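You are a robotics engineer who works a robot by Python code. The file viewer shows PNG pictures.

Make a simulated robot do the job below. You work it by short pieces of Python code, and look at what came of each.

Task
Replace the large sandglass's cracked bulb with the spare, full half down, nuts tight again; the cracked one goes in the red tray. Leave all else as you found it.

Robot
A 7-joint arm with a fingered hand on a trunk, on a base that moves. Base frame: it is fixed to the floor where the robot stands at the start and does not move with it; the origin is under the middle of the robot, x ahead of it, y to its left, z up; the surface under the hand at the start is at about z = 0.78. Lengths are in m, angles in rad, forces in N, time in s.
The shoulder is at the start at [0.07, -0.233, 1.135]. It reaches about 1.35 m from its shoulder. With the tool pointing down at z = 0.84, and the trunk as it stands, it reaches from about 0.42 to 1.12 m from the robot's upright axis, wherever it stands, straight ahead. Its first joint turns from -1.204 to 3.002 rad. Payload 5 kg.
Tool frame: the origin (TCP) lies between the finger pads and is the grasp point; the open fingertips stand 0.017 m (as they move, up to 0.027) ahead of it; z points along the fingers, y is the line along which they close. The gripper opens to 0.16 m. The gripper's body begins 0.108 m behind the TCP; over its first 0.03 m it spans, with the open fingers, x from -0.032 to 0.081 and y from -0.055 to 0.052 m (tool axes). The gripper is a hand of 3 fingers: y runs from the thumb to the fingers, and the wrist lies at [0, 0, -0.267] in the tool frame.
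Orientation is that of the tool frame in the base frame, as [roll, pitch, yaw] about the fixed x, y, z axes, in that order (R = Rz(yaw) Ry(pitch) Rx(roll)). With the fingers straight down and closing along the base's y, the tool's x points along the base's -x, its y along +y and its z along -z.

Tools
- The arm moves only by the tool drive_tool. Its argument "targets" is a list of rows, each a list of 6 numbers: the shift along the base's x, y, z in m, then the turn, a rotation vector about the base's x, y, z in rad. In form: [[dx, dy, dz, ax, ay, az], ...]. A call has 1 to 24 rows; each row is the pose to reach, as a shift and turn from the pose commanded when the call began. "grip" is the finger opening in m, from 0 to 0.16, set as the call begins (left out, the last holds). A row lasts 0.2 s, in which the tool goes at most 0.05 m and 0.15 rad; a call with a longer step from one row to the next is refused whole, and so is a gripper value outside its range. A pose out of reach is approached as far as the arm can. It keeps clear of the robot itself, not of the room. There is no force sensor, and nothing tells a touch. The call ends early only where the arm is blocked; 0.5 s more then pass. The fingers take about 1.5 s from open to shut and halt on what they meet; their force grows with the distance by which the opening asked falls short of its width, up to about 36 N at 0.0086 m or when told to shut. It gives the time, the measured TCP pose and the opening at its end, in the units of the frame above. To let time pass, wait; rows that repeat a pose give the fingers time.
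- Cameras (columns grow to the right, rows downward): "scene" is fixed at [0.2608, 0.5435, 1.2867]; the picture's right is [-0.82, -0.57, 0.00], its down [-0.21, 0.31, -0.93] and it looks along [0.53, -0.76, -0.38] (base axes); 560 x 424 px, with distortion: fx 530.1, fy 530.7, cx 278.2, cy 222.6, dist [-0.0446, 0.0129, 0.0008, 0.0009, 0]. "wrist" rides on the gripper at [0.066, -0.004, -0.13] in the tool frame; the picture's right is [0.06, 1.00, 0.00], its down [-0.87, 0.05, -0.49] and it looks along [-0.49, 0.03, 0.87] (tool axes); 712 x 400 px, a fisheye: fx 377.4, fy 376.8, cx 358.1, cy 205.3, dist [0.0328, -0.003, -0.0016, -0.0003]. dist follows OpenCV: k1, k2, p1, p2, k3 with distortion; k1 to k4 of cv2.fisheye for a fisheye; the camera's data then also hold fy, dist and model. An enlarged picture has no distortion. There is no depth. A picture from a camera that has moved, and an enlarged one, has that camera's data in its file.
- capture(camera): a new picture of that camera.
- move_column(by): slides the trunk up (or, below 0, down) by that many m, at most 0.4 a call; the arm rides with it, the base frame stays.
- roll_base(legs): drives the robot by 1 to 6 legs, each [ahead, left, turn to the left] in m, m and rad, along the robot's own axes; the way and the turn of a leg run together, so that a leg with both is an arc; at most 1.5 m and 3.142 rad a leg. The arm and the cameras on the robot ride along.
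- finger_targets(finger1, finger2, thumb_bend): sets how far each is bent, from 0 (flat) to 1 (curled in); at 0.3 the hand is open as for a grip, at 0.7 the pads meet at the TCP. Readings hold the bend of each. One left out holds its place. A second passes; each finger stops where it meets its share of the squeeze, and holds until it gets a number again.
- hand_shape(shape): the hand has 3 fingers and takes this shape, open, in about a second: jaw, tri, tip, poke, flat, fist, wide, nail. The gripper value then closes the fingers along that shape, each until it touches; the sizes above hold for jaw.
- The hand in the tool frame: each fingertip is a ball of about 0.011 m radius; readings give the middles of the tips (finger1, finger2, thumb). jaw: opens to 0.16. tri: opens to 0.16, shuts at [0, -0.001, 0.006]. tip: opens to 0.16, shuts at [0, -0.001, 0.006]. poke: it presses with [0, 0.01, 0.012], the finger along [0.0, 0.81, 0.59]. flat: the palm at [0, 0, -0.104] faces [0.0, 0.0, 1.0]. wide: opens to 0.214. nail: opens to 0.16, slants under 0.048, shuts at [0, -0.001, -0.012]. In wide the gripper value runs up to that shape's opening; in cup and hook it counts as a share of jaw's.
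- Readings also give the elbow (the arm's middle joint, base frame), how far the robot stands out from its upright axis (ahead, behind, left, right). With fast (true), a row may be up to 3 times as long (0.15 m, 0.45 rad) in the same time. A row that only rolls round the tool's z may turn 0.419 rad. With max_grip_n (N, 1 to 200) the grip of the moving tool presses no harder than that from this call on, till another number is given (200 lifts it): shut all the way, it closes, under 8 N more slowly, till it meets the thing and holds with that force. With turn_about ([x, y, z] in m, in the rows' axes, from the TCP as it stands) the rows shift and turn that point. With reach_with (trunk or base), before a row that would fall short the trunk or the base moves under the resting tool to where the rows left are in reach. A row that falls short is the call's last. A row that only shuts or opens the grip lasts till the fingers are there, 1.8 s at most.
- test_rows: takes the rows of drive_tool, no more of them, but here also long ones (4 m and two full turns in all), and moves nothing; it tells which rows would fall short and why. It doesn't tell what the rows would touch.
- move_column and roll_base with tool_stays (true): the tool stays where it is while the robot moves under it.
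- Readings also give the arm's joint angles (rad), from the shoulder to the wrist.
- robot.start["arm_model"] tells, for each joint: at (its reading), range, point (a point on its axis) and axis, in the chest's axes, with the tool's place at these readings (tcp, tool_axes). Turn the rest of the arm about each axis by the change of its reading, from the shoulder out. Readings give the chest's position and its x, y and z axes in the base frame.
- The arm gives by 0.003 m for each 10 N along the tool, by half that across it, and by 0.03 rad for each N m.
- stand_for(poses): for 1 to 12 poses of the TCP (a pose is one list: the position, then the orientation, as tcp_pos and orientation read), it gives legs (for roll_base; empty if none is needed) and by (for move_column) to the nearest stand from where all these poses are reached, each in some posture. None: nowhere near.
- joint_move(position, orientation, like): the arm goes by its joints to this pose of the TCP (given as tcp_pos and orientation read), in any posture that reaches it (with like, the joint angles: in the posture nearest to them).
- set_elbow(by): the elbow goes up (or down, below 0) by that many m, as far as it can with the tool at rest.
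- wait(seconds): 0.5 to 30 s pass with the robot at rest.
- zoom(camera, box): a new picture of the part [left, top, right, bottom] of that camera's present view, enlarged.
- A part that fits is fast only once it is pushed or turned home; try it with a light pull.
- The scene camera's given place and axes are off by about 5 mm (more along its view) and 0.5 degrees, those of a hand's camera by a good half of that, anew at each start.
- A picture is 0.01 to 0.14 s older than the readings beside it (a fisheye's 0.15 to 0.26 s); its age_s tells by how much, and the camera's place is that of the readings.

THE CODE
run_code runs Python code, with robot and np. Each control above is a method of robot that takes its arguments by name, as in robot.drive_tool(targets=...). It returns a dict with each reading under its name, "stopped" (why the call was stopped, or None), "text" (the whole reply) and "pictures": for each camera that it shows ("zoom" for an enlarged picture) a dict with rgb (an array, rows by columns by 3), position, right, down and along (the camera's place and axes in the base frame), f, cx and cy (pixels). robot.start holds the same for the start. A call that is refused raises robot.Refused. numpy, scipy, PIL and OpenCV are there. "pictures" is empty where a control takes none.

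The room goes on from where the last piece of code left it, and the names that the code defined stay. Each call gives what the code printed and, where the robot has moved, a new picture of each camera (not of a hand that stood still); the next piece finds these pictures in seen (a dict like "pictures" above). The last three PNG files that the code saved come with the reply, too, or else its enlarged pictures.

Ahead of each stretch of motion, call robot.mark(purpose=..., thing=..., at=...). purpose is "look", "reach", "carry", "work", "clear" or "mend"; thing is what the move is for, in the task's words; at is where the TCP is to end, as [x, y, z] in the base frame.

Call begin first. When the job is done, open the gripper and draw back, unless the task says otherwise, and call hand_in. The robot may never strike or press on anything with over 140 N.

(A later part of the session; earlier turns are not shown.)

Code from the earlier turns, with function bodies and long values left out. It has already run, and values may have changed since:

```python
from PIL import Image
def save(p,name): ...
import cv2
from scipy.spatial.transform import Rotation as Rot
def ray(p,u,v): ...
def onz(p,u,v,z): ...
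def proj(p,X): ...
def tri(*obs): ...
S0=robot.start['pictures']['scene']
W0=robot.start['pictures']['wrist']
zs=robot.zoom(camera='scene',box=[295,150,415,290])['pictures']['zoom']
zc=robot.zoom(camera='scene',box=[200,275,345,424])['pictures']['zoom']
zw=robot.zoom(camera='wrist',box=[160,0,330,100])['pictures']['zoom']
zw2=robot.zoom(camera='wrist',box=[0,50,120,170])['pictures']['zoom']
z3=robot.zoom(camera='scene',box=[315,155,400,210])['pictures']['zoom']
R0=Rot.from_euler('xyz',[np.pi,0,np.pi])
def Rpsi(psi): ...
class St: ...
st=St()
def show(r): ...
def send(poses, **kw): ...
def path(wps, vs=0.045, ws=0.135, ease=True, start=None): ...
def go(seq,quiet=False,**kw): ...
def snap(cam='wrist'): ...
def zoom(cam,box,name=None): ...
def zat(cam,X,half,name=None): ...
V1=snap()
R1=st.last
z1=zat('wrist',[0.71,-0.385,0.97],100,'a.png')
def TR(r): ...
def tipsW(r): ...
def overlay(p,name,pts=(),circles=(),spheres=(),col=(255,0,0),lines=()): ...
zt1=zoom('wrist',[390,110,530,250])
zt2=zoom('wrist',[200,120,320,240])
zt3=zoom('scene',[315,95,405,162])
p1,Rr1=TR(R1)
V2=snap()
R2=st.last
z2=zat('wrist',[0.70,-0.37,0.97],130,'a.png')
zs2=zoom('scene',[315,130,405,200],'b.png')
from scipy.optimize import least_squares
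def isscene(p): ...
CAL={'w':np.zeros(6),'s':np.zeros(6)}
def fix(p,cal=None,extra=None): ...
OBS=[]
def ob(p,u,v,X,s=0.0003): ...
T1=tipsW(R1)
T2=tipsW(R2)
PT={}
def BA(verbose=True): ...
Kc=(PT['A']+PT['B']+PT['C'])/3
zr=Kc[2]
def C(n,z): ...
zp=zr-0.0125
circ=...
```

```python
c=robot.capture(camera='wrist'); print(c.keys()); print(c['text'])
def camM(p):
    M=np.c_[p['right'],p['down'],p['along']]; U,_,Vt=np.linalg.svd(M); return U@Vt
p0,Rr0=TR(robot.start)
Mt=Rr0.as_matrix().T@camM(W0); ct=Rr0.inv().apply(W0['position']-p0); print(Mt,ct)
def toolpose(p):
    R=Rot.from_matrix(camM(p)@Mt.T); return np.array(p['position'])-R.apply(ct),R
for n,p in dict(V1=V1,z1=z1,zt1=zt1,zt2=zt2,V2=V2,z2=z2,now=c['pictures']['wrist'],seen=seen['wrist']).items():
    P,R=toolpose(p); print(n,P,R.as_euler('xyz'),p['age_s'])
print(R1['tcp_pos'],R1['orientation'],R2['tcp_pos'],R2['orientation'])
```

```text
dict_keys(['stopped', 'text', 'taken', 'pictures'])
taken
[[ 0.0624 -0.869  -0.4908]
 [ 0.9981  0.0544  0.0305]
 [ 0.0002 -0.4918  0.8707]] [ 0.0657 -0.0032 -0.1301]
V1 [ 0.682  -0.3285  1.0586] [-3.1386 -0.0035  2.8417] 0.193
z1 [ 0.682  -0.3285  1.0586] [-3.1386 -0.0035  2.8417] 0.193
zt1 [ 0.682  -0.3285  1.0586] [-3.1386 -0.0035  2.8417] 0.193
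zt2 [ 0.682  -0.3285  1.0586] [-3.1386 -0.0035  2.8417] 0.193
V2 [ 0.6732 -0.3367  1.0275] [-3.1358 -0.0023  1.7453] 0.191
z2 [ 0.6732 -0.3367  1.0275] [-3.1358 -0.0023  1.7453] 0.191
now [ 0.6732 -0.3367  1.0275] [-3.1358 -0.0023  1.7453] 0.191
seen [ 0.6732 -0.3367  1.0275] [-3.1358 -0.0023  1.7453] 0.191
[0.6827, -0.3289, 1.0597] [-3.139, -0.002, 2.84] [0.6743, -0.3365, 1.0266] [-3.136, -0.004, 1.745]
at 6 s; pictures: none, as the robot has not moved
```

```python
ct=np.array([0.066,-0.004,-0.130])
def nomtips(w): return np.array([[0.015,0.011+w/2,0.006],[-0.015,0.011+w/2,0.006],[0,-0.012-w/2,0.005]])
def key(p): return tuple(np.round(p['position'],4))
class TP:  # point fixed in the tool frame at a stop (wrist picture p)
    def __init__(s,p,x): s.p=p; s.x=np.array(x)
N=nomtips(0.04)
OBS[9:17]=[(zt1,231,213,TP(V1,N[0]),.0005),(zt1,175,516,TP(V1,N[1]),.0005),(zt2,508,324,TP(V1,N[2]),.0007),
 (zs2,203,199,TP(V2,N[0]),.0007),(zs2,236,176,TP(V2,N[1]),.001),(zs2,407,206,TP(V2,N[2]),.0007),(zt3,243,348,TP(V1,N[0]),.0007),(zt3,350,303,TP(V1,N[2]),.0007)]
DP={}
def shifted(p,d):
    q=dict(p); R=Rot.from_rotvec(d[3:]); P,_=toolpose(p)
    q['position']=P+d[:3]+R.apply(np.array(p['position'])-P)
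    for k in ('right','down','along'): q[k]=R.apply(p[k])
    return q
def FIX(p,cal=None,dp=None):
    dp=DP if dp is None else dp
    if not isscene(p) and key(p) in dp: p=shifted(p,dp[key(p)])
    return fix(p,cal)
def tool(p,dp=None):
    dp=DP if dp is None else dp
    return toolpose(shifted(p,dp[key(p)]) if key(p) in dp else p)
CONS=[]
def BA(verbose=True):
    names=sorted({o[3] for o in OBS if isinstance(o[3],str)})
    keys=sorted({key(o[0]) for o in OBS if not isscene(o[0])}|{key(o[3].p) for o in OBS if isinstance(o[3],TP)})
    x0=np.r_[CAL['w'],CAL['s'],np.concatenate([PT[n] if n in PT else tri(*[(o[0],o[1],o[2]) for o in OBS if isinstance(o[3],str) and o[3]==n])[0] for n in names]),np.concatenate([DP.get(k,np.zeros(6)) for k in keys])]
    n0=12+3*len(names)
    def res(x,raw=False):
        cal={'w':x[:6],'s':x[6:12]}; P={n:x[12+3*i:15+3*i] for i,n in enumerate(names)}; dp={k:x[n0+6*i:n0+6*i+6] for i,k in enumerate(keys)}; out=[]; cache={}
        for p,u,v,X,s in OBS:
            if id(p) not in cache: cache[id(p)]=FIX(p,cal,dp)
            q=cache[id(p)]
            if isinstance(X,str): X=P[X]
            elif isinstance(X,TP): a,R=tool(X.p,dp); X=a+R.apply(X.x)
            o,d=ray(q,u,v); e=(X-o)-d*((X-o)@d); out.append(e if raw else e/s)
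        if raw: return out
        return np.r_[np.concatenate(out),x[:3]/.003,x[3:6]/.005,x[6:9]/.005,x[9:12]/.009,(x[n0:].reshape(-1,6)/np.array([.0005]*3+[.0015]*3)).ravel(),[f(P) for f in CONS]]
    s=least_squares(res,x0,x_scale=0.001,max_nfev=8)
    CAL['w']=s.x[:6];CAL['s']=s.x[6:12]
    for i,n in enumerate(names): PT[n]=s.x[12+3*i:15+3*i]
    for i,k in enumerate(keys): DP[k]=s.x[n0+6*i:n0+6*i+6]
    if verbose:
        print(CAL); 
        for n in names: print(n,PT[n])
        print([ (o[3] if isinstance(o[3],str) else 'tip',float(round(np.linalg.norm(e)*1000,1))) for o,e in zip(OBS,res(s.x,True))])
CONS+= [lambda P:(P['A'][2]-P['B'][2])/.0003,lambda P:(P['A'][2]-P['C'][2])/.0003]
BA(); print(DP)
Kc=(PT['A']+PT['B']+PT['C'])/3
print([np.linalg.norm(PT[a]-PT[b]) for a,b in ('AB','BC','CA')],Kc)
print('tool now',tool(V2)[0],'cmd',st.p,'V1',tool(V1)[0])
for n,o,V in [('th_d',((zt2,267,292),(zt3,406,228)),V1),('f1_d',((zt1,548,168),(zt3,228,298)),V1),('f1_d2',((z2,643,191),(zs2,137,146)),V2),('th_d2',((V2,241,166),(zs2,437,144)),V2)]:
    X,e=tri(*[(FIX(a),b,c) for a,b,c in o]); P,R=tool(V); print(n,R.inv().apply(X-P),np.round(e,4))
zr=Kc[2]; zp=zr-0.012
circ=[(C(n,z),0.0125) for n in 'ABC' for z in (zr,zp)]+[(C(Kc,zp),0.016),(C(Kc,zp+0.019),0.016),(C(Kc,zp+0.026),0.011),(C(Kc,zp),0.073)]
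P,R=tool(V2)
overlay(FIX(zs2),'a.png',circles=circ,spheres=[(P+R.apply(t),0.011) for t in N]); overlay(FIX(z2),'b.png',circles=circ,spheres=[(P+R.apply(t),0.011) for t in N])
```

```text
{'w': array([-0.    ,  0.0023, -0.0032, -0.0022, -0.0035,  0.0007]), 's': array([-0.0036,  0.0005, -0.0038,  0.0036,  0.001 ,  0.0049])}
A [ 0.673  -0.3377  0.9836]
B [ 0.7656 -0.3666  0.9834]
C [ 0.6942 -0.4322  0.9836]
K [ 0.7113 -0.3787  0.998 ]
S [0.6042 0.0729 0.9589]
fA [ 0.6724 -0.3381  0.8026]
fB [ 0.7668 -0.3712  0.8001]
[('A', 0.4), ('B', 0.1), ('A', 0.3), ('C', 0.1), ('A', 0.6), ('B', 0.4), ('C', 0.2), ('K', 0.3), ('K', 0.4), ('tip', 0.2), ('tip', 0.4), ('tip', 0.8), ('tip', 0.7), ('tip', 2.2), ('tip', 1.3), ('tip', 1.0), ('tip', 0.2), ('S', 0.1), ('S', 0.1), ('fA', 0.8), ('fA', 0.9), ('fA', 0.3), ('fB', 0.1), ('fB', 0.1)]
{(np.float64(0.603), np.float64(0.1805), np.float64(1.2163)): array([-0.0002, -0.    ,  0.    , -0.0002,  0.0005, -0.0011]), (np.float64(0.6189), np.float64(-0.3119), np.float64(1.1889)): array([ 0.0006, -0.0004,  0.0003, -0.0002, -0.0008,  0.0005]), (np.float64(0.6595), np.float64(-0.2727), np.float64(1.1578)): array([-0.0004,  0.0004, -0.0003,  0.0001, -0.    ,  0.0002])}
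[np.float64(0.09699771084128714), np.float64(0.09692120775951016), np.float64(0.09680529605808882)] [ 0.7109 -0.3788  0.9835]
tool now [ 0.6737 -0.3364  1.0273] cmd [ 0.675 -0.338  1.025] V1 [ 0.6832 -0.3283  1.059 ]
th_d [ 0.0126 -0.0412 -0.0186] [0.0001 0.0001]
f1_d [ 0.0265  0.0485 -0.0134] [0.0001 0.0001]
f1_d2 [ 0.0262  0.0489 -0.012 ] [0.0002 0.0002]
th_d2 [ 0.013  -0.0416 -0.0182] [0.0001 0.0001]
at 6 s; pictures: a.png, b.png
```

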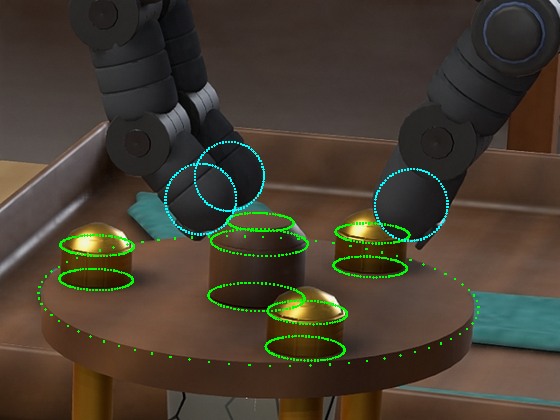

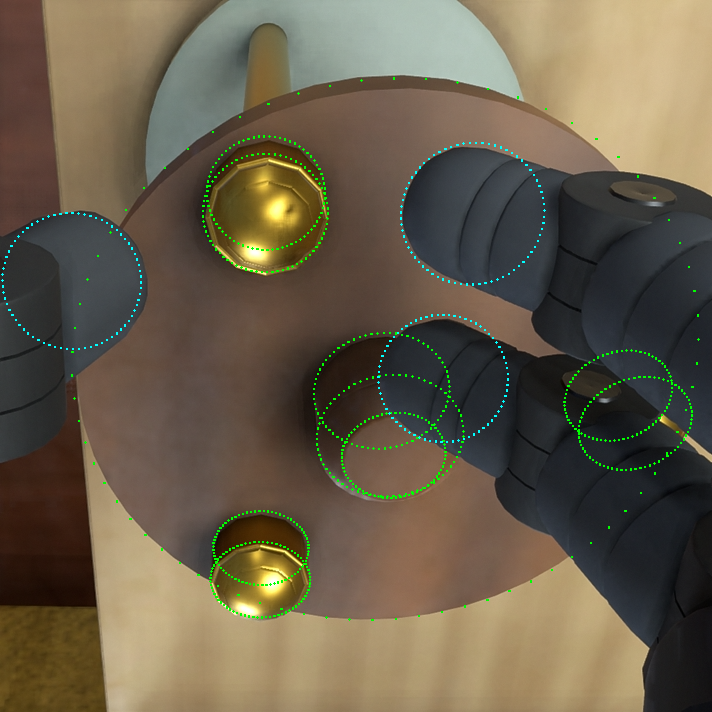

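```python
ZP=0.9725
def fingerpts(w):
    N=nomtips(w); out=[]
    af=np.radians(44+(0.04-w)*400); at=np.radians(22+(0.04-w)*400)
    for i,t in enumerate(N):
        a=af if i<2 else at; s=1 if i<2 else -1
        J=t+0.026*np.array([0,s*np.sin(a),-np.cos(a)])
        for f in np.linspace(0,1,8): out.append((t+(J-t)*f,0.011))
        hw,rr=(0.012,0.012) if i<2 else (0.013,0.013)
        for ph in np.linspace(0,2*np.pi,16,endpoint=False):
            for x in np.linspace(-hw,hw,5): out.append((J+[x,rr*np.cos(ph),rr*np.sin(ph)],0))
        out.append((t+np.array([0,s*np.cos(a),np.sin(a)])*0.010,0.003))
    return np.array([o[0] for o in out]),np.array([o[1] for o in out])
def dcyl(X,c,r,z0,z1):
    dr=np.linalg.norm(X[:,:2]-c[:2],axis=1)-r; dz=np.maximum(X[:,2]-z1,z0-X[:,2])
    return np.where((dr<0)&(dz<0),np.maximum(dr,dz),np.hypot(np.maximum(dr,0),np.maximum(dz,0)))
OFF=np.array([0,0.0025,0])
def tcp_for(c,psi,z): return np.r_[(np.array(c)[:2]-Rpsi(psi).apply(OFF)[:2]),z]
def clear(n,psi,w,z=0.990):
    X,rr=fingerpts(w); X=tcp_for(PT[n],psi,z)+Rpsi(psi).apply(X)
    d=np.minimum(dcyl(X,Kc,0.016,0,ZP+0.02),dcyl(X,Kc,0.0125,0,0.998))
    return (d-rr).min()
for psi in np.arange(-1.8,0.9,0.1): print(round(psi,1),[round(clear('A',psi,w)*1000,1) for w in (0.017,0.027,0.04)])
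for n in 'ABC':
    ps=np.arange(-2,4.2,0.02); ok=np.array([min(clear(n,p,0.017),clear(n,p,0.027))>0.003 for p in ps]); print(n,ps[1:][ok[1:]!=ok[:-1]],ok[0])
```

```text
-1.8 [np.float64(-6.9), np.float64(-8.1), np.float64(-8.0)]
-1.7 [np.float64(-4.9), np.float64(-4.0), np.float64(-5.3)]
-1.6 [np.float64(-3.0), np.float64(-2.8), np.float64(-1.9)]
-1.5 [np.float64(0.8), np.float64(0.8), np.float64(1.7)]
-1.4 [np.float64(4.0), np.float64(4.2), np.float64(5.0)]
-1.3 [np.float64(7.1), np.float64(7.8), np.float64(7.9)]
-1.2 [np.float64(10.1), np.float64(10.1), np.float64(10.9)]
-1.1 [np.float64(11.9), np.float64(12.4), np.float64(14.1)]
-1.0 [np.float64(13.7), np.float64(14.9), np.float64(17.3)]
-0.9 [np.float64(15.8), np.float64(17.5), np.float64(20.5)]
-0.8 [np.float64(17.9), np.float64(20.2), np.float64(23.7)]
-0.7 [np.float64(20.1), np.float64(22.8), np.float64(26.9)]
-0.6 [np.float64(22.3), np.float64(25.5), np.float64(30.0)]
-0.5 [np.float64(24.6), np.float64(26.8), np.float64(28.5)]
-0.4 [np.float64(22.9), np.float64(23.6), np.float64(24.9)]
-0.3 [np.float64(19.8), np.float64(20.4), np.float64(21.4)]
-0.2 [np.float64(16.6), np.float64(16.8), np.float64(17.6)]
-0.1 [np.float64(13.0), np.float64(13.3), np.float64(13.7)]
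0.0 [np.float64(9.4), np.float64(9.3), np.float64(9.8)]
0.1 [np.float64(5.6), np.float64(5.8), np.float64(5.9)]
0.2 [np.float64(3.0), np.float64(3.2), np.float64(3.6)]
0.3 [np.float64(0.0), np.float64(-0.1), np.float64(-0.9)]
0.4 [np.float64(0.0), np.float64(-1.9), np.float64(-3.0)]
0.5 [np.float64(0.0), np.float64(-1.9), np.float64(-5.5)]
0.6 [np.float64(0.0), np.float64(-2.9), np.float64(-7.2)]
0.7 [np.float64(-0.3), np.float64(-3.7), np.float64(-8.2)]
0.8 [np.float64(-0.3), np.float64(-3.6), np.float64(-8.2)]
A [-1.42  0.2   1.3   2.94] False
B [-1.88 -0.8   0.84  2.76] True
C [-1.26  0.68  2.3   3.4 ] True
at 6 s; pictures: none, as the robot has not moved
```

```python
ERR=np.array([-0.0014,0.0016,0.0012])
def cmd(X): return np.array(X)-ERR
def state(label=''):
    V=snap(); P,R=toolpose(V); print(label,'pose',P,'err mm',np.round((P-st.p)*1000,1),'rot',np.round((R*st.R.inv()).as_rotvec(),4)); return V
tg=tcp_for(PT['A'],-1.4,0.9915)
robot.mark(purpose='reach',thing='first nut',at=list(map(float,tg)))
r=go(path([(cmd(tg),-1.4)],vs=0.018),grip=0.029)
V3=state()
def look_nut(n,half=60,nm=('a.png','b.png'),dz=0):
    V=snap(); c=PT[n]+[0,0,dz]
    zw_=zat('wrist',c,half); zs_=zat('scene',c,44)
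    circ=[(c,0.012),(c-[0,0,0.011],0.012)]
    overlay(FIX(zw_),nm[0],circles=circ[:1],pts=[c]); overlay(FIX(zs_),nm[1],pts=[c])
    return zw_,zs_
z3w,z3s=look_nut('A',80)
```

```text
t 7.0 tcp [0.6715, -0.3364, 0.9912] err mm [-0.4  3.4  0.9] rot err [0.003 0.008 0.005] psi -1.4 w 0.0287 stop None
   j [2.417, 0.824, -2.264, 2.007, -1.33, 0.48, 2.438] tips [[0.0151, 0.0249, 0.006], [-0.0151, 0.0249, 0.0067], [0.0003, -0.0247, 0.005]]
 pose [ 0.6712 -0.3364  0.9915] err mm [-0.7  3.4  1.2] rot [-0.0003  0.0075  0.0063]
at 7 s; pictures: scene, wrist, a.png, b.png
```

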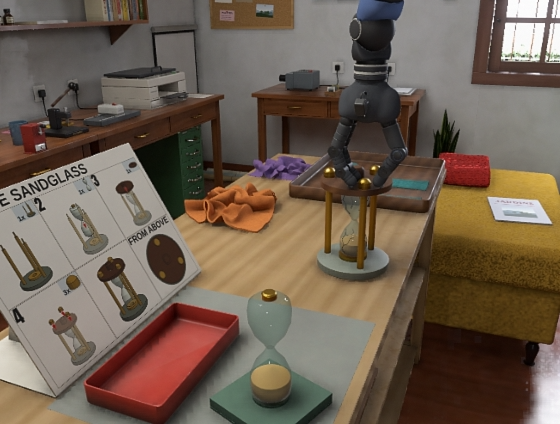

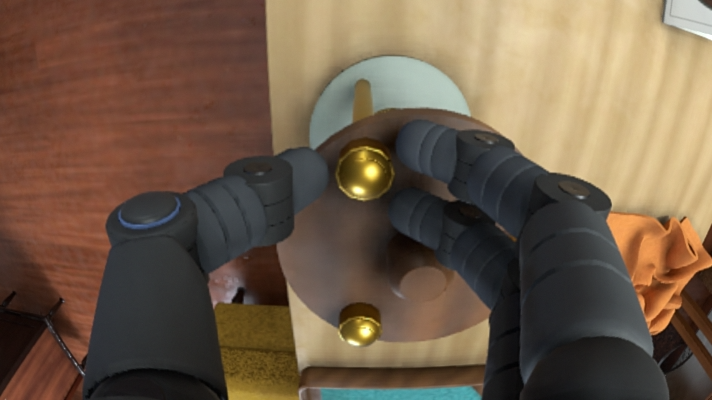

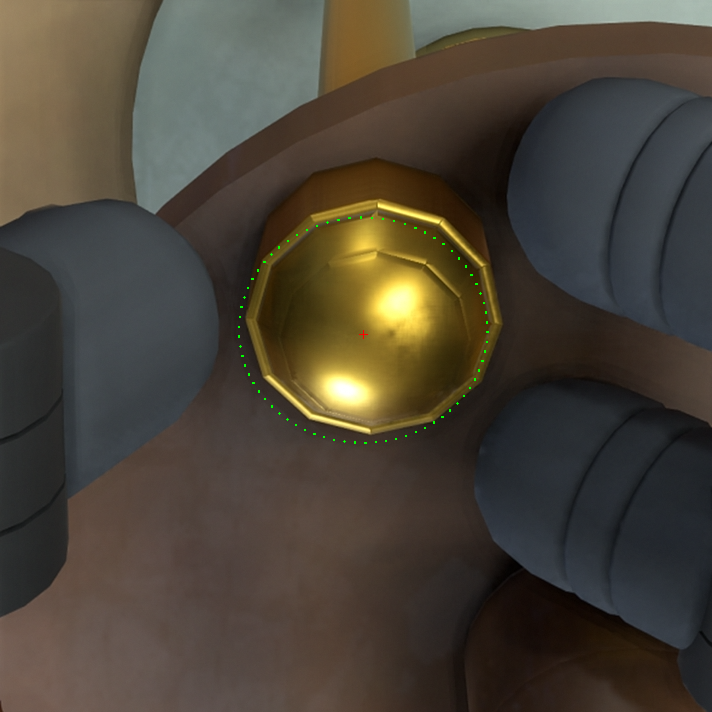

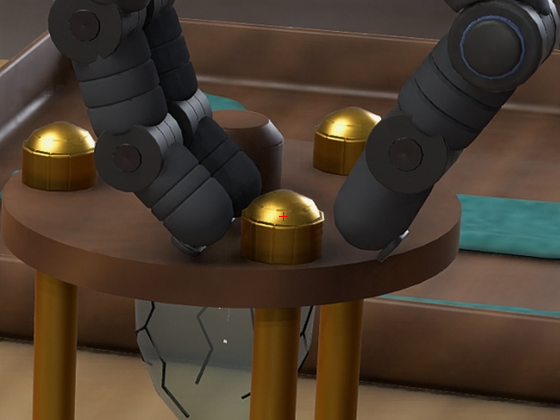

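```python
def intool(p,u,v,z):
    X=onz(FIX(p),u,v,z); P,R=tool(p); return R.inv().apply(X-P),X
print(intool(z3w,374,318,0.9835))
vs_=[(377,201),(441,217),(487,263),(502,323),(481,379),(434,421),(371,434),(308,420),(262,377),(246,317),(265,257),(313,214)]
X=np.array([onz(FIX(z3w),u,v,0.9835) for u,v in vs_]); c=X.mean(0); print(c,np.linalg.norm(X-c,axis=1))
P,R=tool(z3w); print(R.inv().apply(c-P))
N=nomtips(0.029)
overlay(FIX(z3w),'a.png',spheres=[(P+R.apply(t),0.011) for t in N]); 
overlay(FIX(z3s),'b.png',spheres=[(P+R.apply(t),0.011) for t in N],circles=[(C('A',ZP),0.012),(C('A',0.9835),0.012)]); 
print(st.last['bend'],st.last['trunk travel left (down, up)'],st.last['chest position'],st.last['chest axes'],st.last['robot x, y, heading'])
print(R1['chest position'],R2['chest position'],R1['robot x, y, heading'],R2['robot x, y, heading'])
```

```text
(array([0.0001, 0.0025, 0.008 ]), array([ 0.6736, -0.3358,  0.9835]))
[ 0.6736 -0.3361  0.9835] [0.0122 0.0123 0.0122 0.0123 0.0123 0.0125 0.0124 0.0126 0.0125 0.0123
 0.0122 0.0123]
[-0.0002  0.0025  0.008 ]
[0.63, 0.63, 0.63] [-0.525, 0.415] [0.0041, -0.0055, 1.1349] [[1.0, 0.0, -0.0038], [0.0, 1.0, 0.0047], [0.0038, -0.0047, 1.0]] [0.0004, -0.0019, 0.002]
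[0.004, -0.0051, 1.135] [0.0038, -0.0052, 1.1349] [0.0004, -0.0019, 0.002] [0.0004, -0.0019, 0.002]
at 7 s; pictures: a.png, b.png
```

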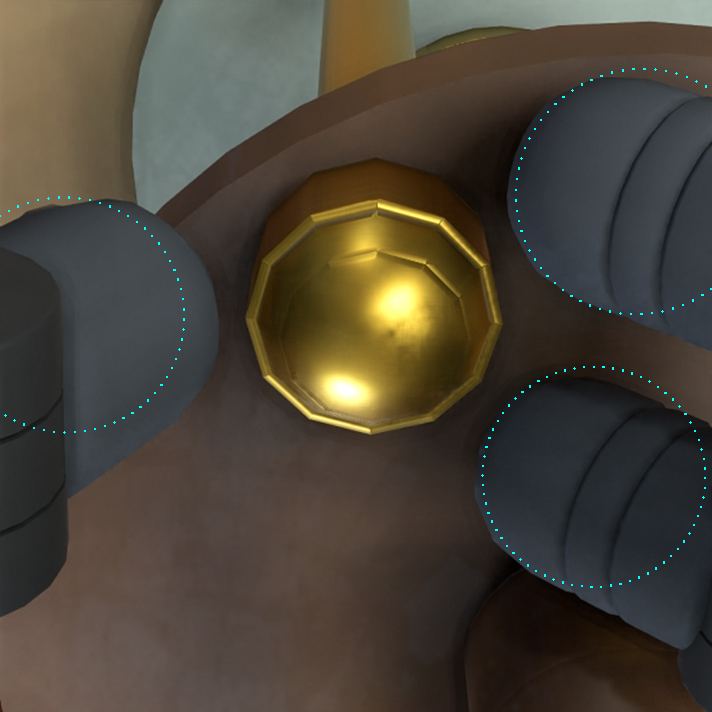

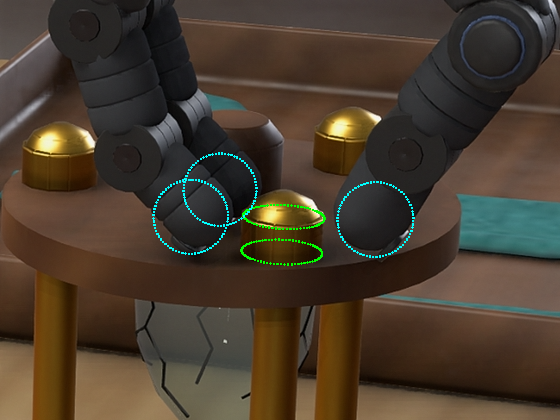

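```python
robot.mark(purpose='work',thing='first nut (unscrew)',at=list(map(float,tg)))
r=go([(st.p,st.psi)],grip=0.0,max_grip_n=22)
V4=state()
z4w,z4s=look_nut('A',80)
```

```text
t 8.1 tcp [0.6718, -0.3363, 0.9915] err mm [-0.1  3.5  1.2] rot err [0.003 0.008 0.005] psi -1.4 w 0.0134 stop None
   j [2.417, 0.824, -2.264, 2.005, -1.332, 0.48, 2.436] tips [[0.0148, 0.0136, 0.0055], [-0.0143, 0.0182, 0.006], [-0.0002, -0.0177, 0.0047]]
 pose [ 0.6714 -0.3364  0.9918] err mm [-0.5  3.4  1.5] rot [0.     0.0072 0.0062]
at 8 s; pictures: scene, wrist, a.png, b.png
```

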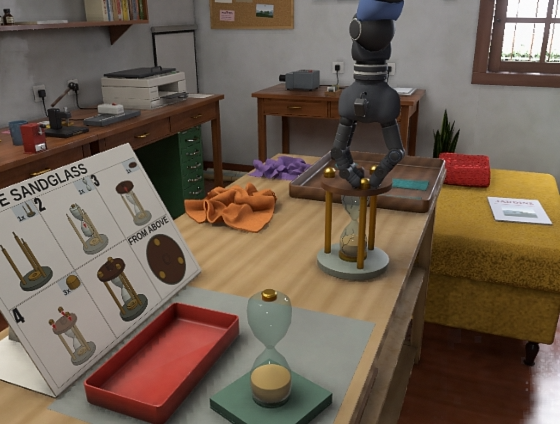

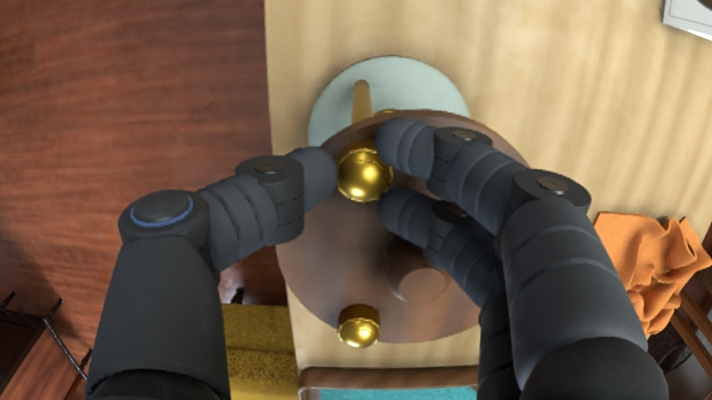

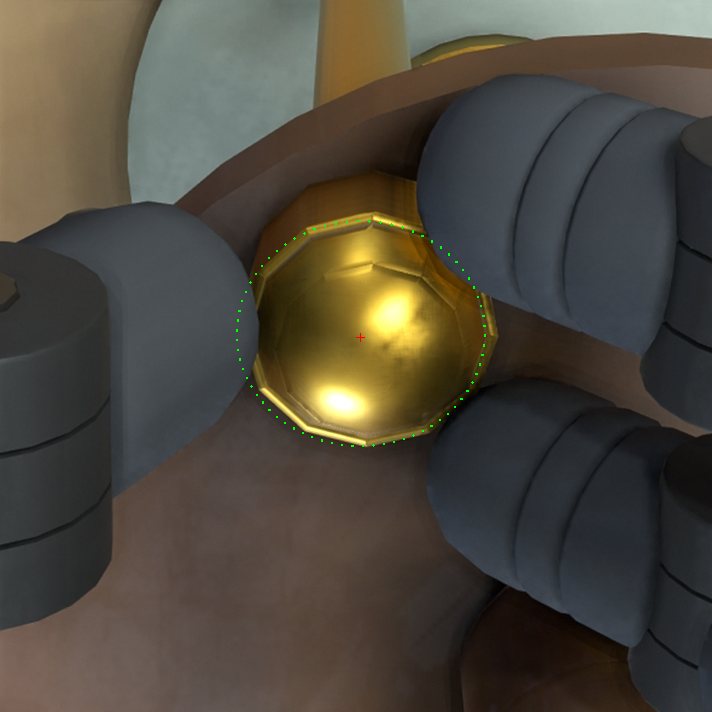

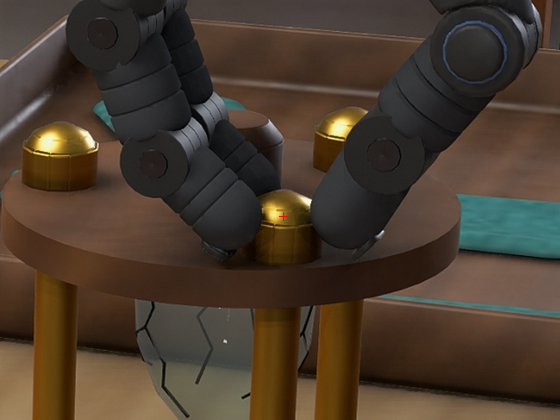

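```python
nt,X=intool(z4w,370,331,0.9835); print(nt,X)
OFF=np.array([0,0.002,0])
cA=st.p+Rpsi(st.psi).apply([nt[0]*0.7,nt[1],0]); zc=st.p[2]
def stroke(c,a0,a1,z0,z1=None,step=0.14):
    z1=z0 if z1 is None else z1
    n=int(np.ceil(abs(a1-a0)/step-1e-6)); return [(tcp_for(c,a0+(a1-a0)*i/n,z0+(z1-z0)*i/n),a0+(a1-a0)*i/n) for i in range(1,n+1)]
r=go(stroke(cA,-1.4,-1.01,zc))
V5=state()
z5w,z5s=look_nut('A',80)
```

```text
[-0.0009  0.0022  0.0083] [ 0.6737 -0.3368  0.9835]
t 9.1 tcp [0.6719, -0.3398, 0.9946] err mm [-0.6  1.3  4.3] rot err [0.    0.003 0.   ] psi -1.01 w 0.0116 stop None
   j [2.44, 0.815, -2.297, 2.004, -1.309, 0.49, 2.051] tips [[0.0147, 0.0118, 0.0041], [-0.0156, 0.0146, 0.0047], [-0.0005, -0.0144, 0.0029]]
 pose [ 0.6741 -0.3408  0.9946] err mm [1.6 0.3 4.3] rot [0.0007 0.0067 0.0003]
at 9 s; pictures: scene, wrist, a.png, b.png
```

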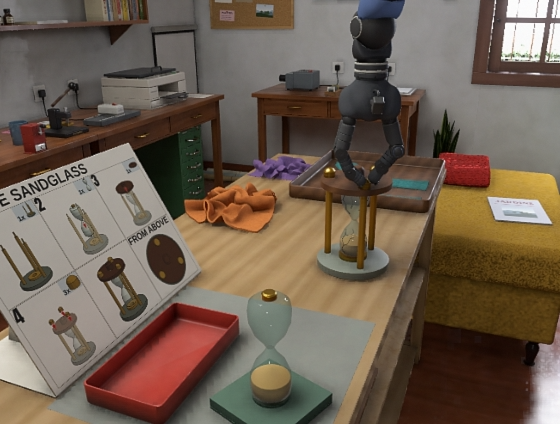

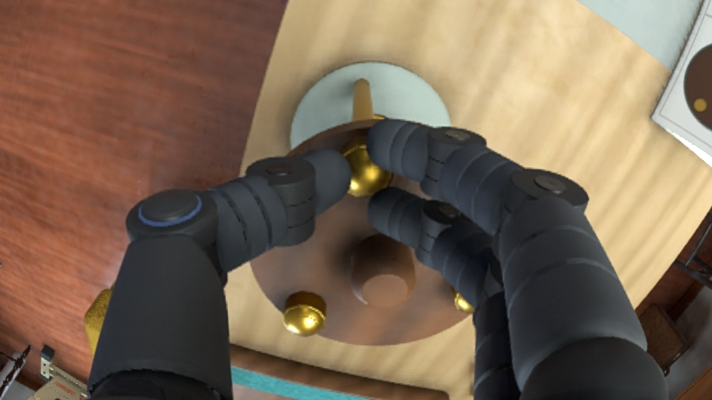

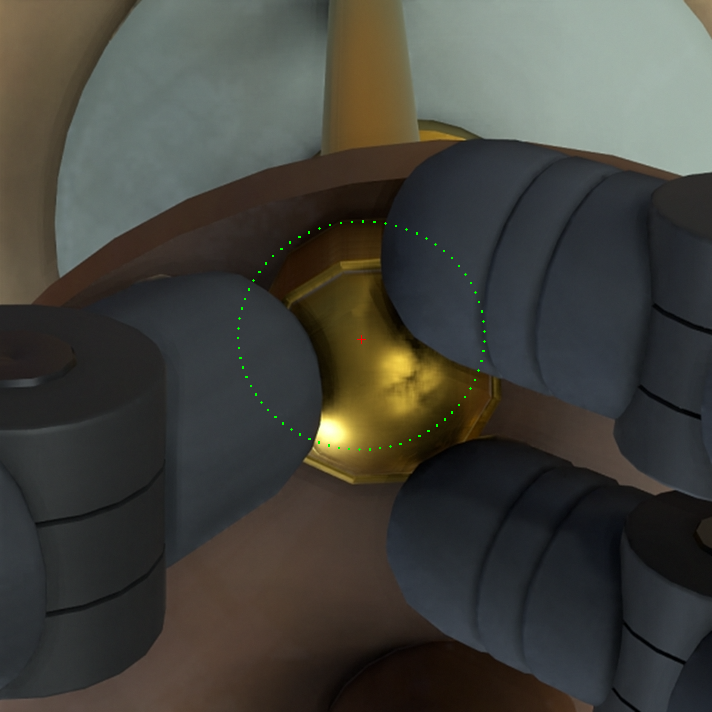

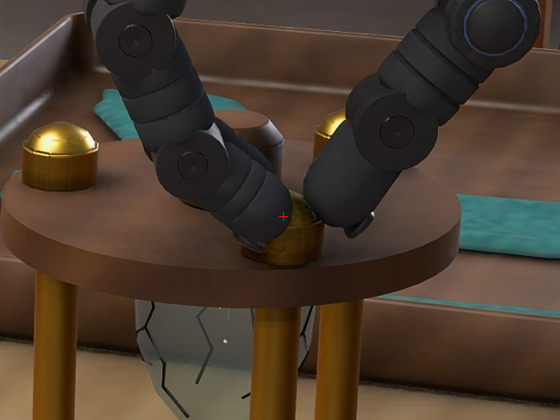

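```python
z5b=zat('wrist',PT['A'],45,'a.png')
z5c=zat('scene',PT['A'],24,'b.png')
def phase(p,uvs,z,c=None):
    X=np.array([onz(FIX(p),u,v,z) for u,v in uvs])[:,:2]
    if c is None:
        c=least_squares(lambda c:np.linalg.norm(X-c,axis=1)-0.0123,X.mean(0)).x
    return c,np.degrees(np.arctan2(*(X-c).T[::-1]))%30
print(phase(z3w,vs_,0.9835))
print(phase(z5w,[(343,260),(290,298),(499,385),(355,483)],0.9835))
print(st.last['bend'])
```

```text
(array([ 0.6736, -0.3363]), array([12.5282, 13.7092, 13.7166, 13.4856, 13.8453, 13.2769, 13.0541,
       12.7694, 12.3304, 11.2794, 10.4383, 10.9491]))
(array([ 0.6766, -0.3399]), array([21.5979, 21.9314,  1.085 , 24.9496]))
[0.7, 0.68, 0.67]
at 9 s; pictures: a.png, b.png
```

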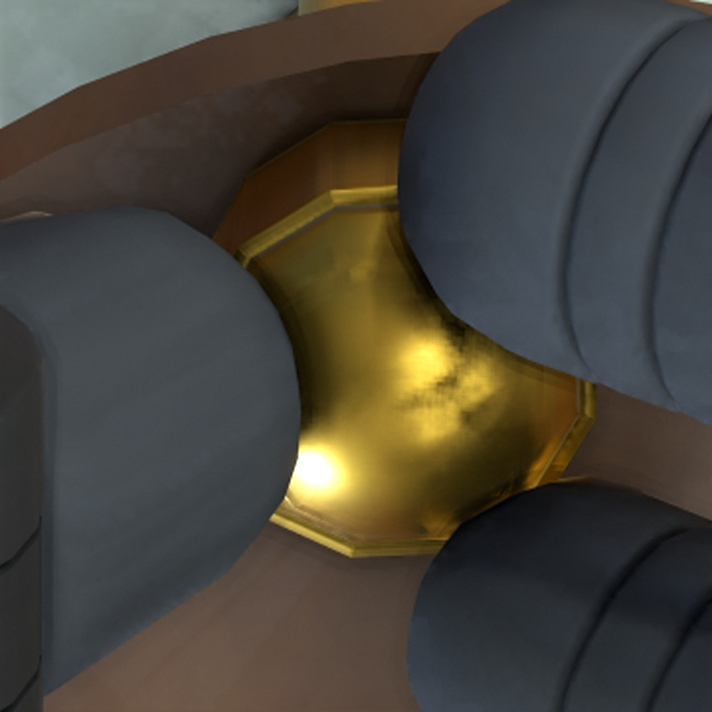

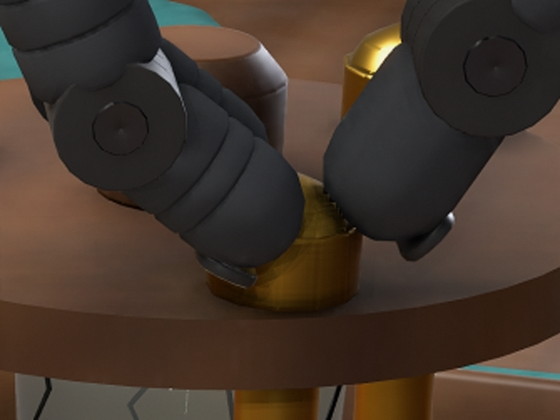

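```python
import time
time.sleep(0.6)
V5b=state(); print(np.abs(V5b['rgb'].astype(int)-V5['rgb']).mean())
zz=zat('wrist',Kc,130)
circ=[(PT[n],0.0123) for n in 'ABC']+[(PT['K'],0.011),(C(Kc,ZP),0.072)]
overlay(FIX(zz),'a.png',circles=circ)
overlay(FIX(V4),'b.png',circles=circ)
```

```text
pose [ 0.6741 -0.3408  0.9946] err mm [1.6 0.3 4.3] rot [0.0007 0.0067 0.0003]
9.683625936329587
at 9 s; pictures: a.png, b.png
```

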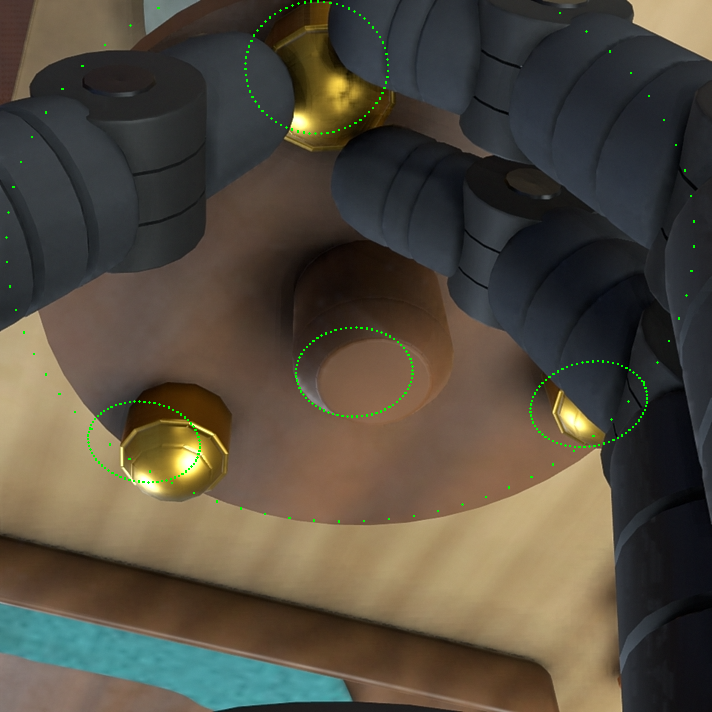

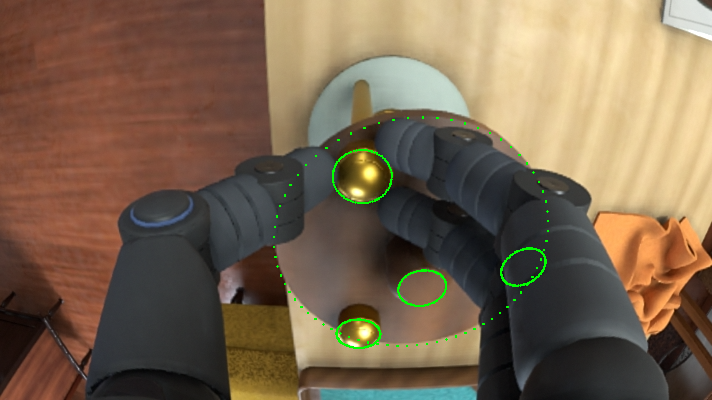

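```python
Image.fromarray(np.vstack([V5['rgb'],V5b['rgb']])).save('a.png')
print(V5['age_s'],V5b['age_s'],V5['rgb'].mean(),V5b['rgb'].mean())
a=cv2.cvtColor(V5['rgb'],cv2.COLOR_RGB2GRAY);b=cv2.cvtColor(V5b['rgb'],cv2.COLOR_RGB2GRAY)
pts=np.float32([[304,315],[383,290],[360,82],[655,120],[240,365]])[:,None]
print(cv2.calcOpticalFlowPyrLK(a,b,pts,None)[0][:,0]-pts[:,0])
print(st.last['text'])
```

```text
0.183 0.183 98.13997425093633 107.82225889513109
[[-0.2778 -0.3045]
 [24.9372 -5.9401]
 [-0.6116  0.7317]
 [-0.1011 -0.0253]
 [-0.2881 -0.9605]]
time_s: 9.1
tcp_pos: [0.6719, -0.3398, 0.9946]
orientation: [-3.139, -0.002, 2.132]
width: 0.0116
shape: jaw
bend: [0.7, 0.68, 0.67]
fingertips: [[0.0147, 0.0118, 0.0041], [-0.0156, 0.0146, 0.0047], [-0.0005, -0.0144, 0.0029]]
joint angles: [2.44, 0.815, -2.297, 2.004, -1.309, 0.49, 2.051]
elbow: [0.3513, -0.6192, 1.4294]
joints allow a turn about the tool's z of: [0.873, -5.061]
trunk travel left (down, up): [-0.525, 0.415]
robot x, y, heading: [0.0004, -0.0019, 0.002]
stands out: [0.744, 0.28, 0.28, 0.728]
chest position: [0.0036, -0.0045, 1.1342]
chest axes: [[1.0, -0.0001, -0.0032], [0.0001, 1.0, 0.0044], [0.0032, -0.0044, 1.0]]
at 9 s; pictures: a.png
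```

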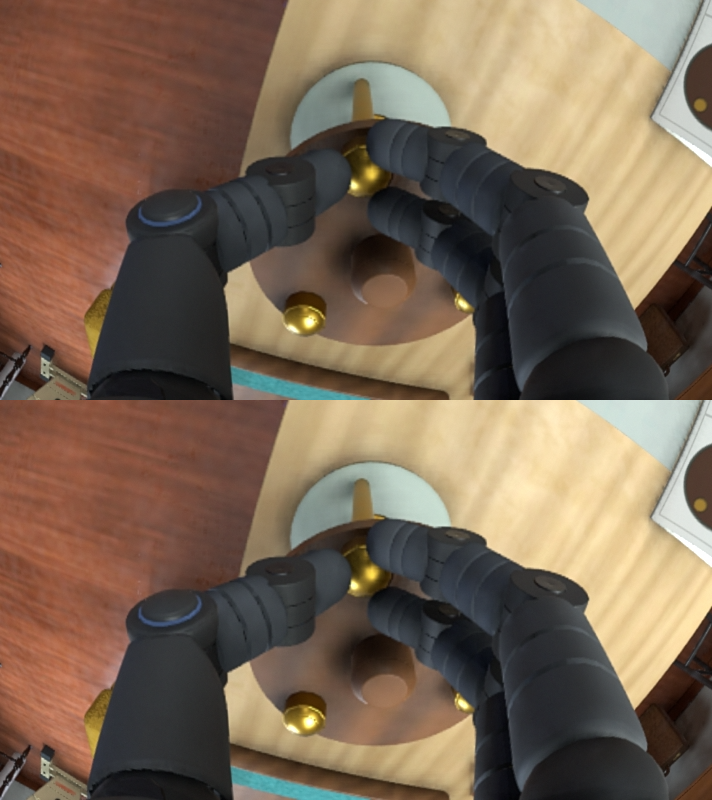

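```python
TAU=-0.03
def Rpsi(psi): return Rot.from_rotvec([0,0,psi])*R0*Rot.from_rotvec([TAU,0,0])
OFF=np.array([0,0.0015,0.005])
robot.mark(purpose='mend',thing='first nut (grip lower)',at=[0.672,-0.337,0.989])
r=send([(st.p,st.R)],grip=0.028); 
cA=np.array([0.6736,-0.3368,0])-np.array([-0.0007,0.0022,0]); zc=0.9865
seq=stroke(cA,-1.01,-1.4,0.9903,zc); seq.append(seq[-1])
r=go(seq)
V6=state()
z6w,z6s=look_nut('A',80)
```

```text
t 11.2 tcp [0.6703, -0.3374, 0.9892] err mm [-2.4  1.9  2.7] rot err [ 0.001  0.004 -0.005] psi -1.4 w 0.0288 stop None
   j [2.423, 0.841, -2.265, 2.028, -1.312, 0.449, 2.463] tips [[0.0153, 0.0245, 0.0058], [-0.0149, 0.0229, 0.0052], [-0.0008, -0.0262, 0.0048]]
 pose [ 0.6726 -0.3386  0.9887] err mm [-0.1  0.7  2.2] rot [ 0.0022  0.0035 -0.0034]
at 11 s; pictures: scene, wrist, a.png, b.png
```

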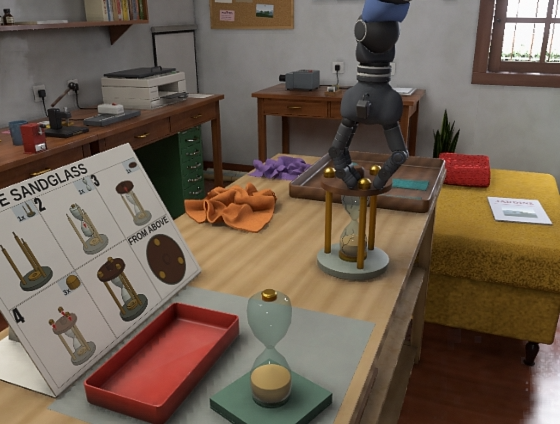

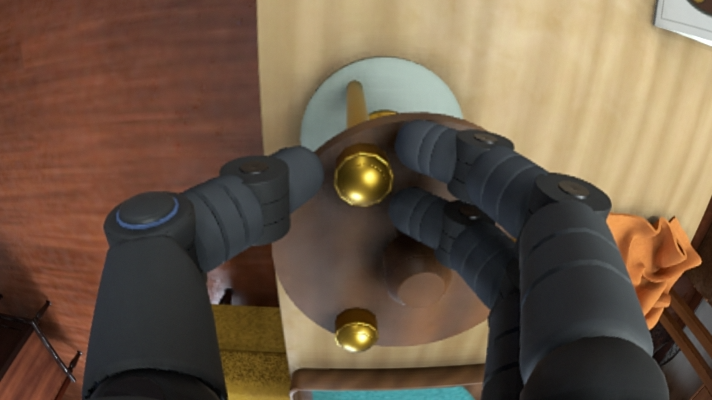

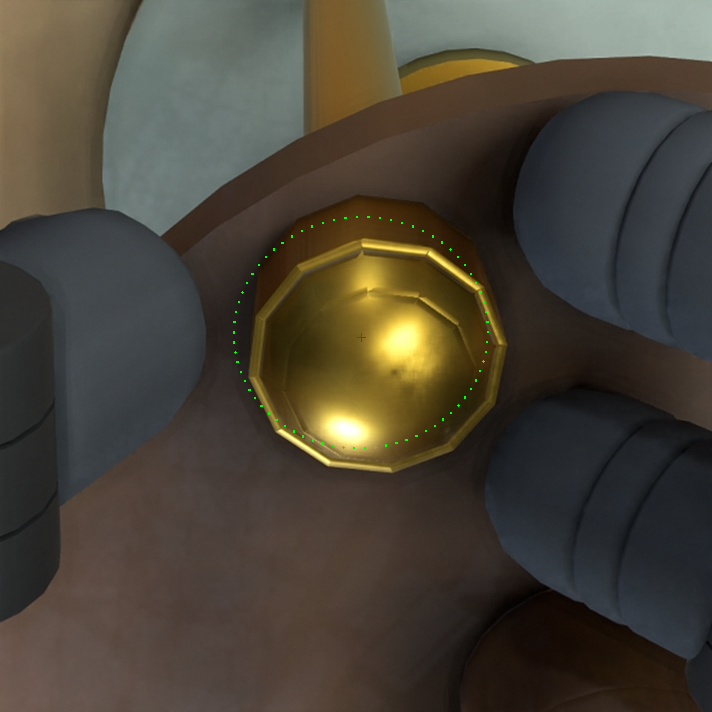

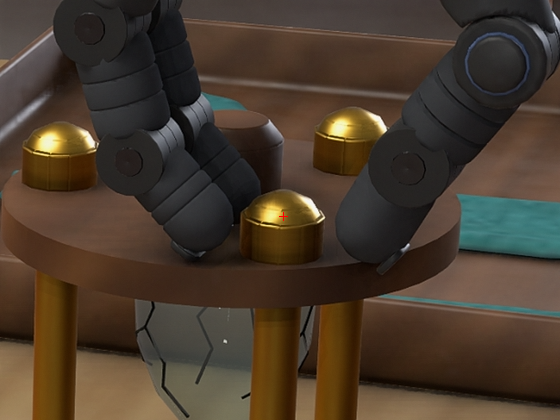

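```python
nt,X=intool(z6w,377,355,0.9835); print(nt,X)
vs_=[(364,239),(431,248),(482,286),(507,346),(495,405),(453,453),(392,472),(328,466),(277,432),(249,377),(257,316),(300,263)]
print(phase(z6w,vs_,0.9835))
cA=st.p+st.R.apply(nt); print(cA); cA[2]=0
zc=0.9877
robot.mark(purpose='work',thing='first nut (unscrew)',at=[0.672,-0.337,0.99])
r=go([(tcp_for(cA,-1.4,zc),-1.4)],quiet=True)
r=go([(st.p,st.psi)],grip=0.0,max_grip_n=15)
seq=stroke(cA,-1.4,-0.84,zc,zc+0.0004); seq.append(seq[-1])
r=go(seq)
V7=state()
z7w,z7s=look_nut('A',80)
```

```text
[-0.0011  0.002   0.0052] [ 0.6749 -0.3393  0.9835]
(array([ 0.6751, -0.3399]), array([19.3352, 20.3282, 21.3984, 19.7296, 19.9524, 19.4922, 20.0191,
       20.089 , 20.7064, 20.1905, 20.1009, 18.7485]))
[ 0.675  -0.34    0.9813]
t 12.9 tcp [0.6738, -0.3384, 0.9889] err mm [0.5 1.8 1.2] rot err [0.001 0.004 0.   ] psi -1.4 w 0.016 stop None
   j [2.424, 0.841, -2.265, 2.026, -1.314, 0.449, 2.456] tips [[0.0151, 0.0167, 0.0066], [-0.0149, 0.016, 0.007], [0.0, -0.0249, 0.0051]]
t 14.2 tcp [0.6715, -0.3388, 0.9905] err mm [-2.2  2.3  2.4] rot err [0.002 0.009 0.005] psi -0.84 w 0.0146 stop None
   j [2.445, 0.831, -2.306, 2.016, -1.281, 0.476, 1.887] tips [[0.0151, 0.0072, 0.0035], [-0.0151, 0.0139, 0.0062], [0.0, -0.0211, 0.0035]]
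 pose [ 0.6731 -0.3385  0.9915] err mm [-0.7  2.6  3.4] rot [0.0027 0.0088 0.0045]
at 14 s; pictures: scene, wrist, a.png, b.png
```

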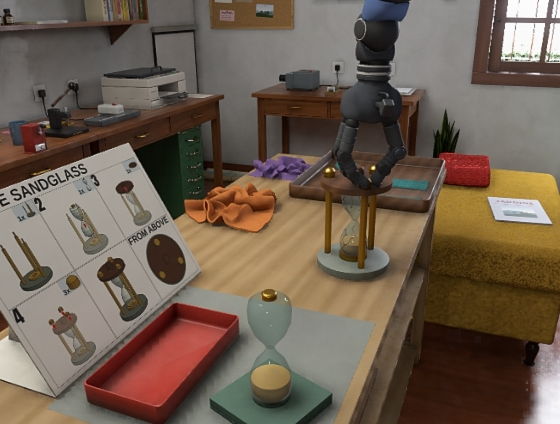

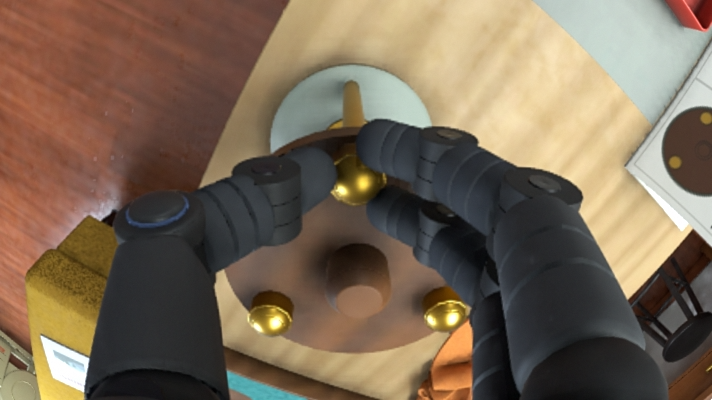

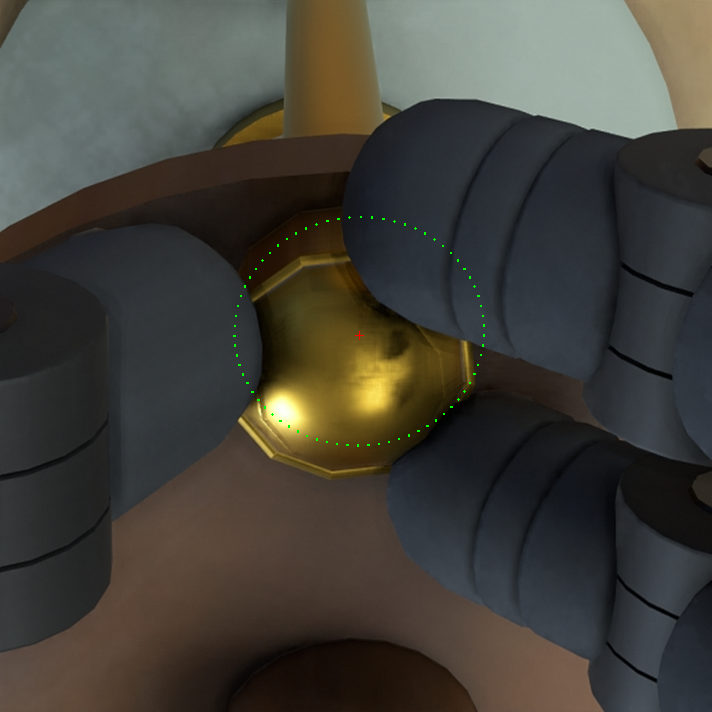

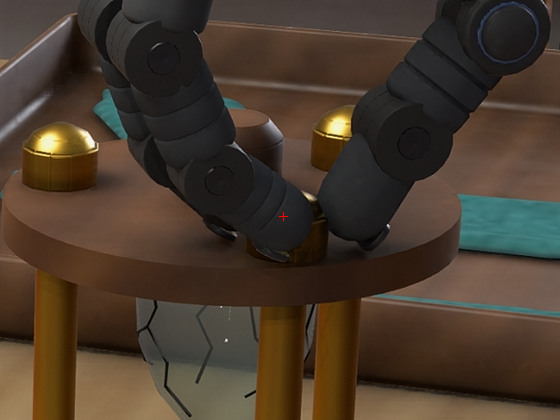

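```python
robot.mark(purpose='mend',thing='first nut (centre the grip)',at=[0.672,-0.338,0.991])
r=send([(st.p,st.R)],grip=0.027,max_grip_n=200)
cA=np.array([0.674,-0.3412,0]); OFF=np.array([0,0.002,0.005])
seq=stroke(cA,-0.84,-1.1,0.9895,0.9895); seq+= [seq[-1]]
r=go(seq)
V8=state()
z8w,z8s=look_nut('A',80)
z8k=zat('wrist',Kc,140); overlay(FIX(z8k),'c.png',circles=circ)
```

```text
t 16.5 tcp [0.6719, -0.3406, 0.9912] err mm [-0.2  1.6  1.7] rot err [-0.     0.003 -0.001] psi -1.1 w 0.0294 stop None
   j [2.438, 0.838, -2.288, 2.025, -1.295, 0.457, 2.154] tips [[0.0146, 0.0236, 0.0058], [-0.0149, 0.0241, 0.0067], [-0.0003, -0.0281, 0.0046]]
 pose [ 0.6719 -0.3405  0.9905] err mm [-0.2  1.6  1. ] rot [-0.0005  0.003  -0.0012]
at 16 s; pictures: scene, wrist, a.png, b.png, c.png
```

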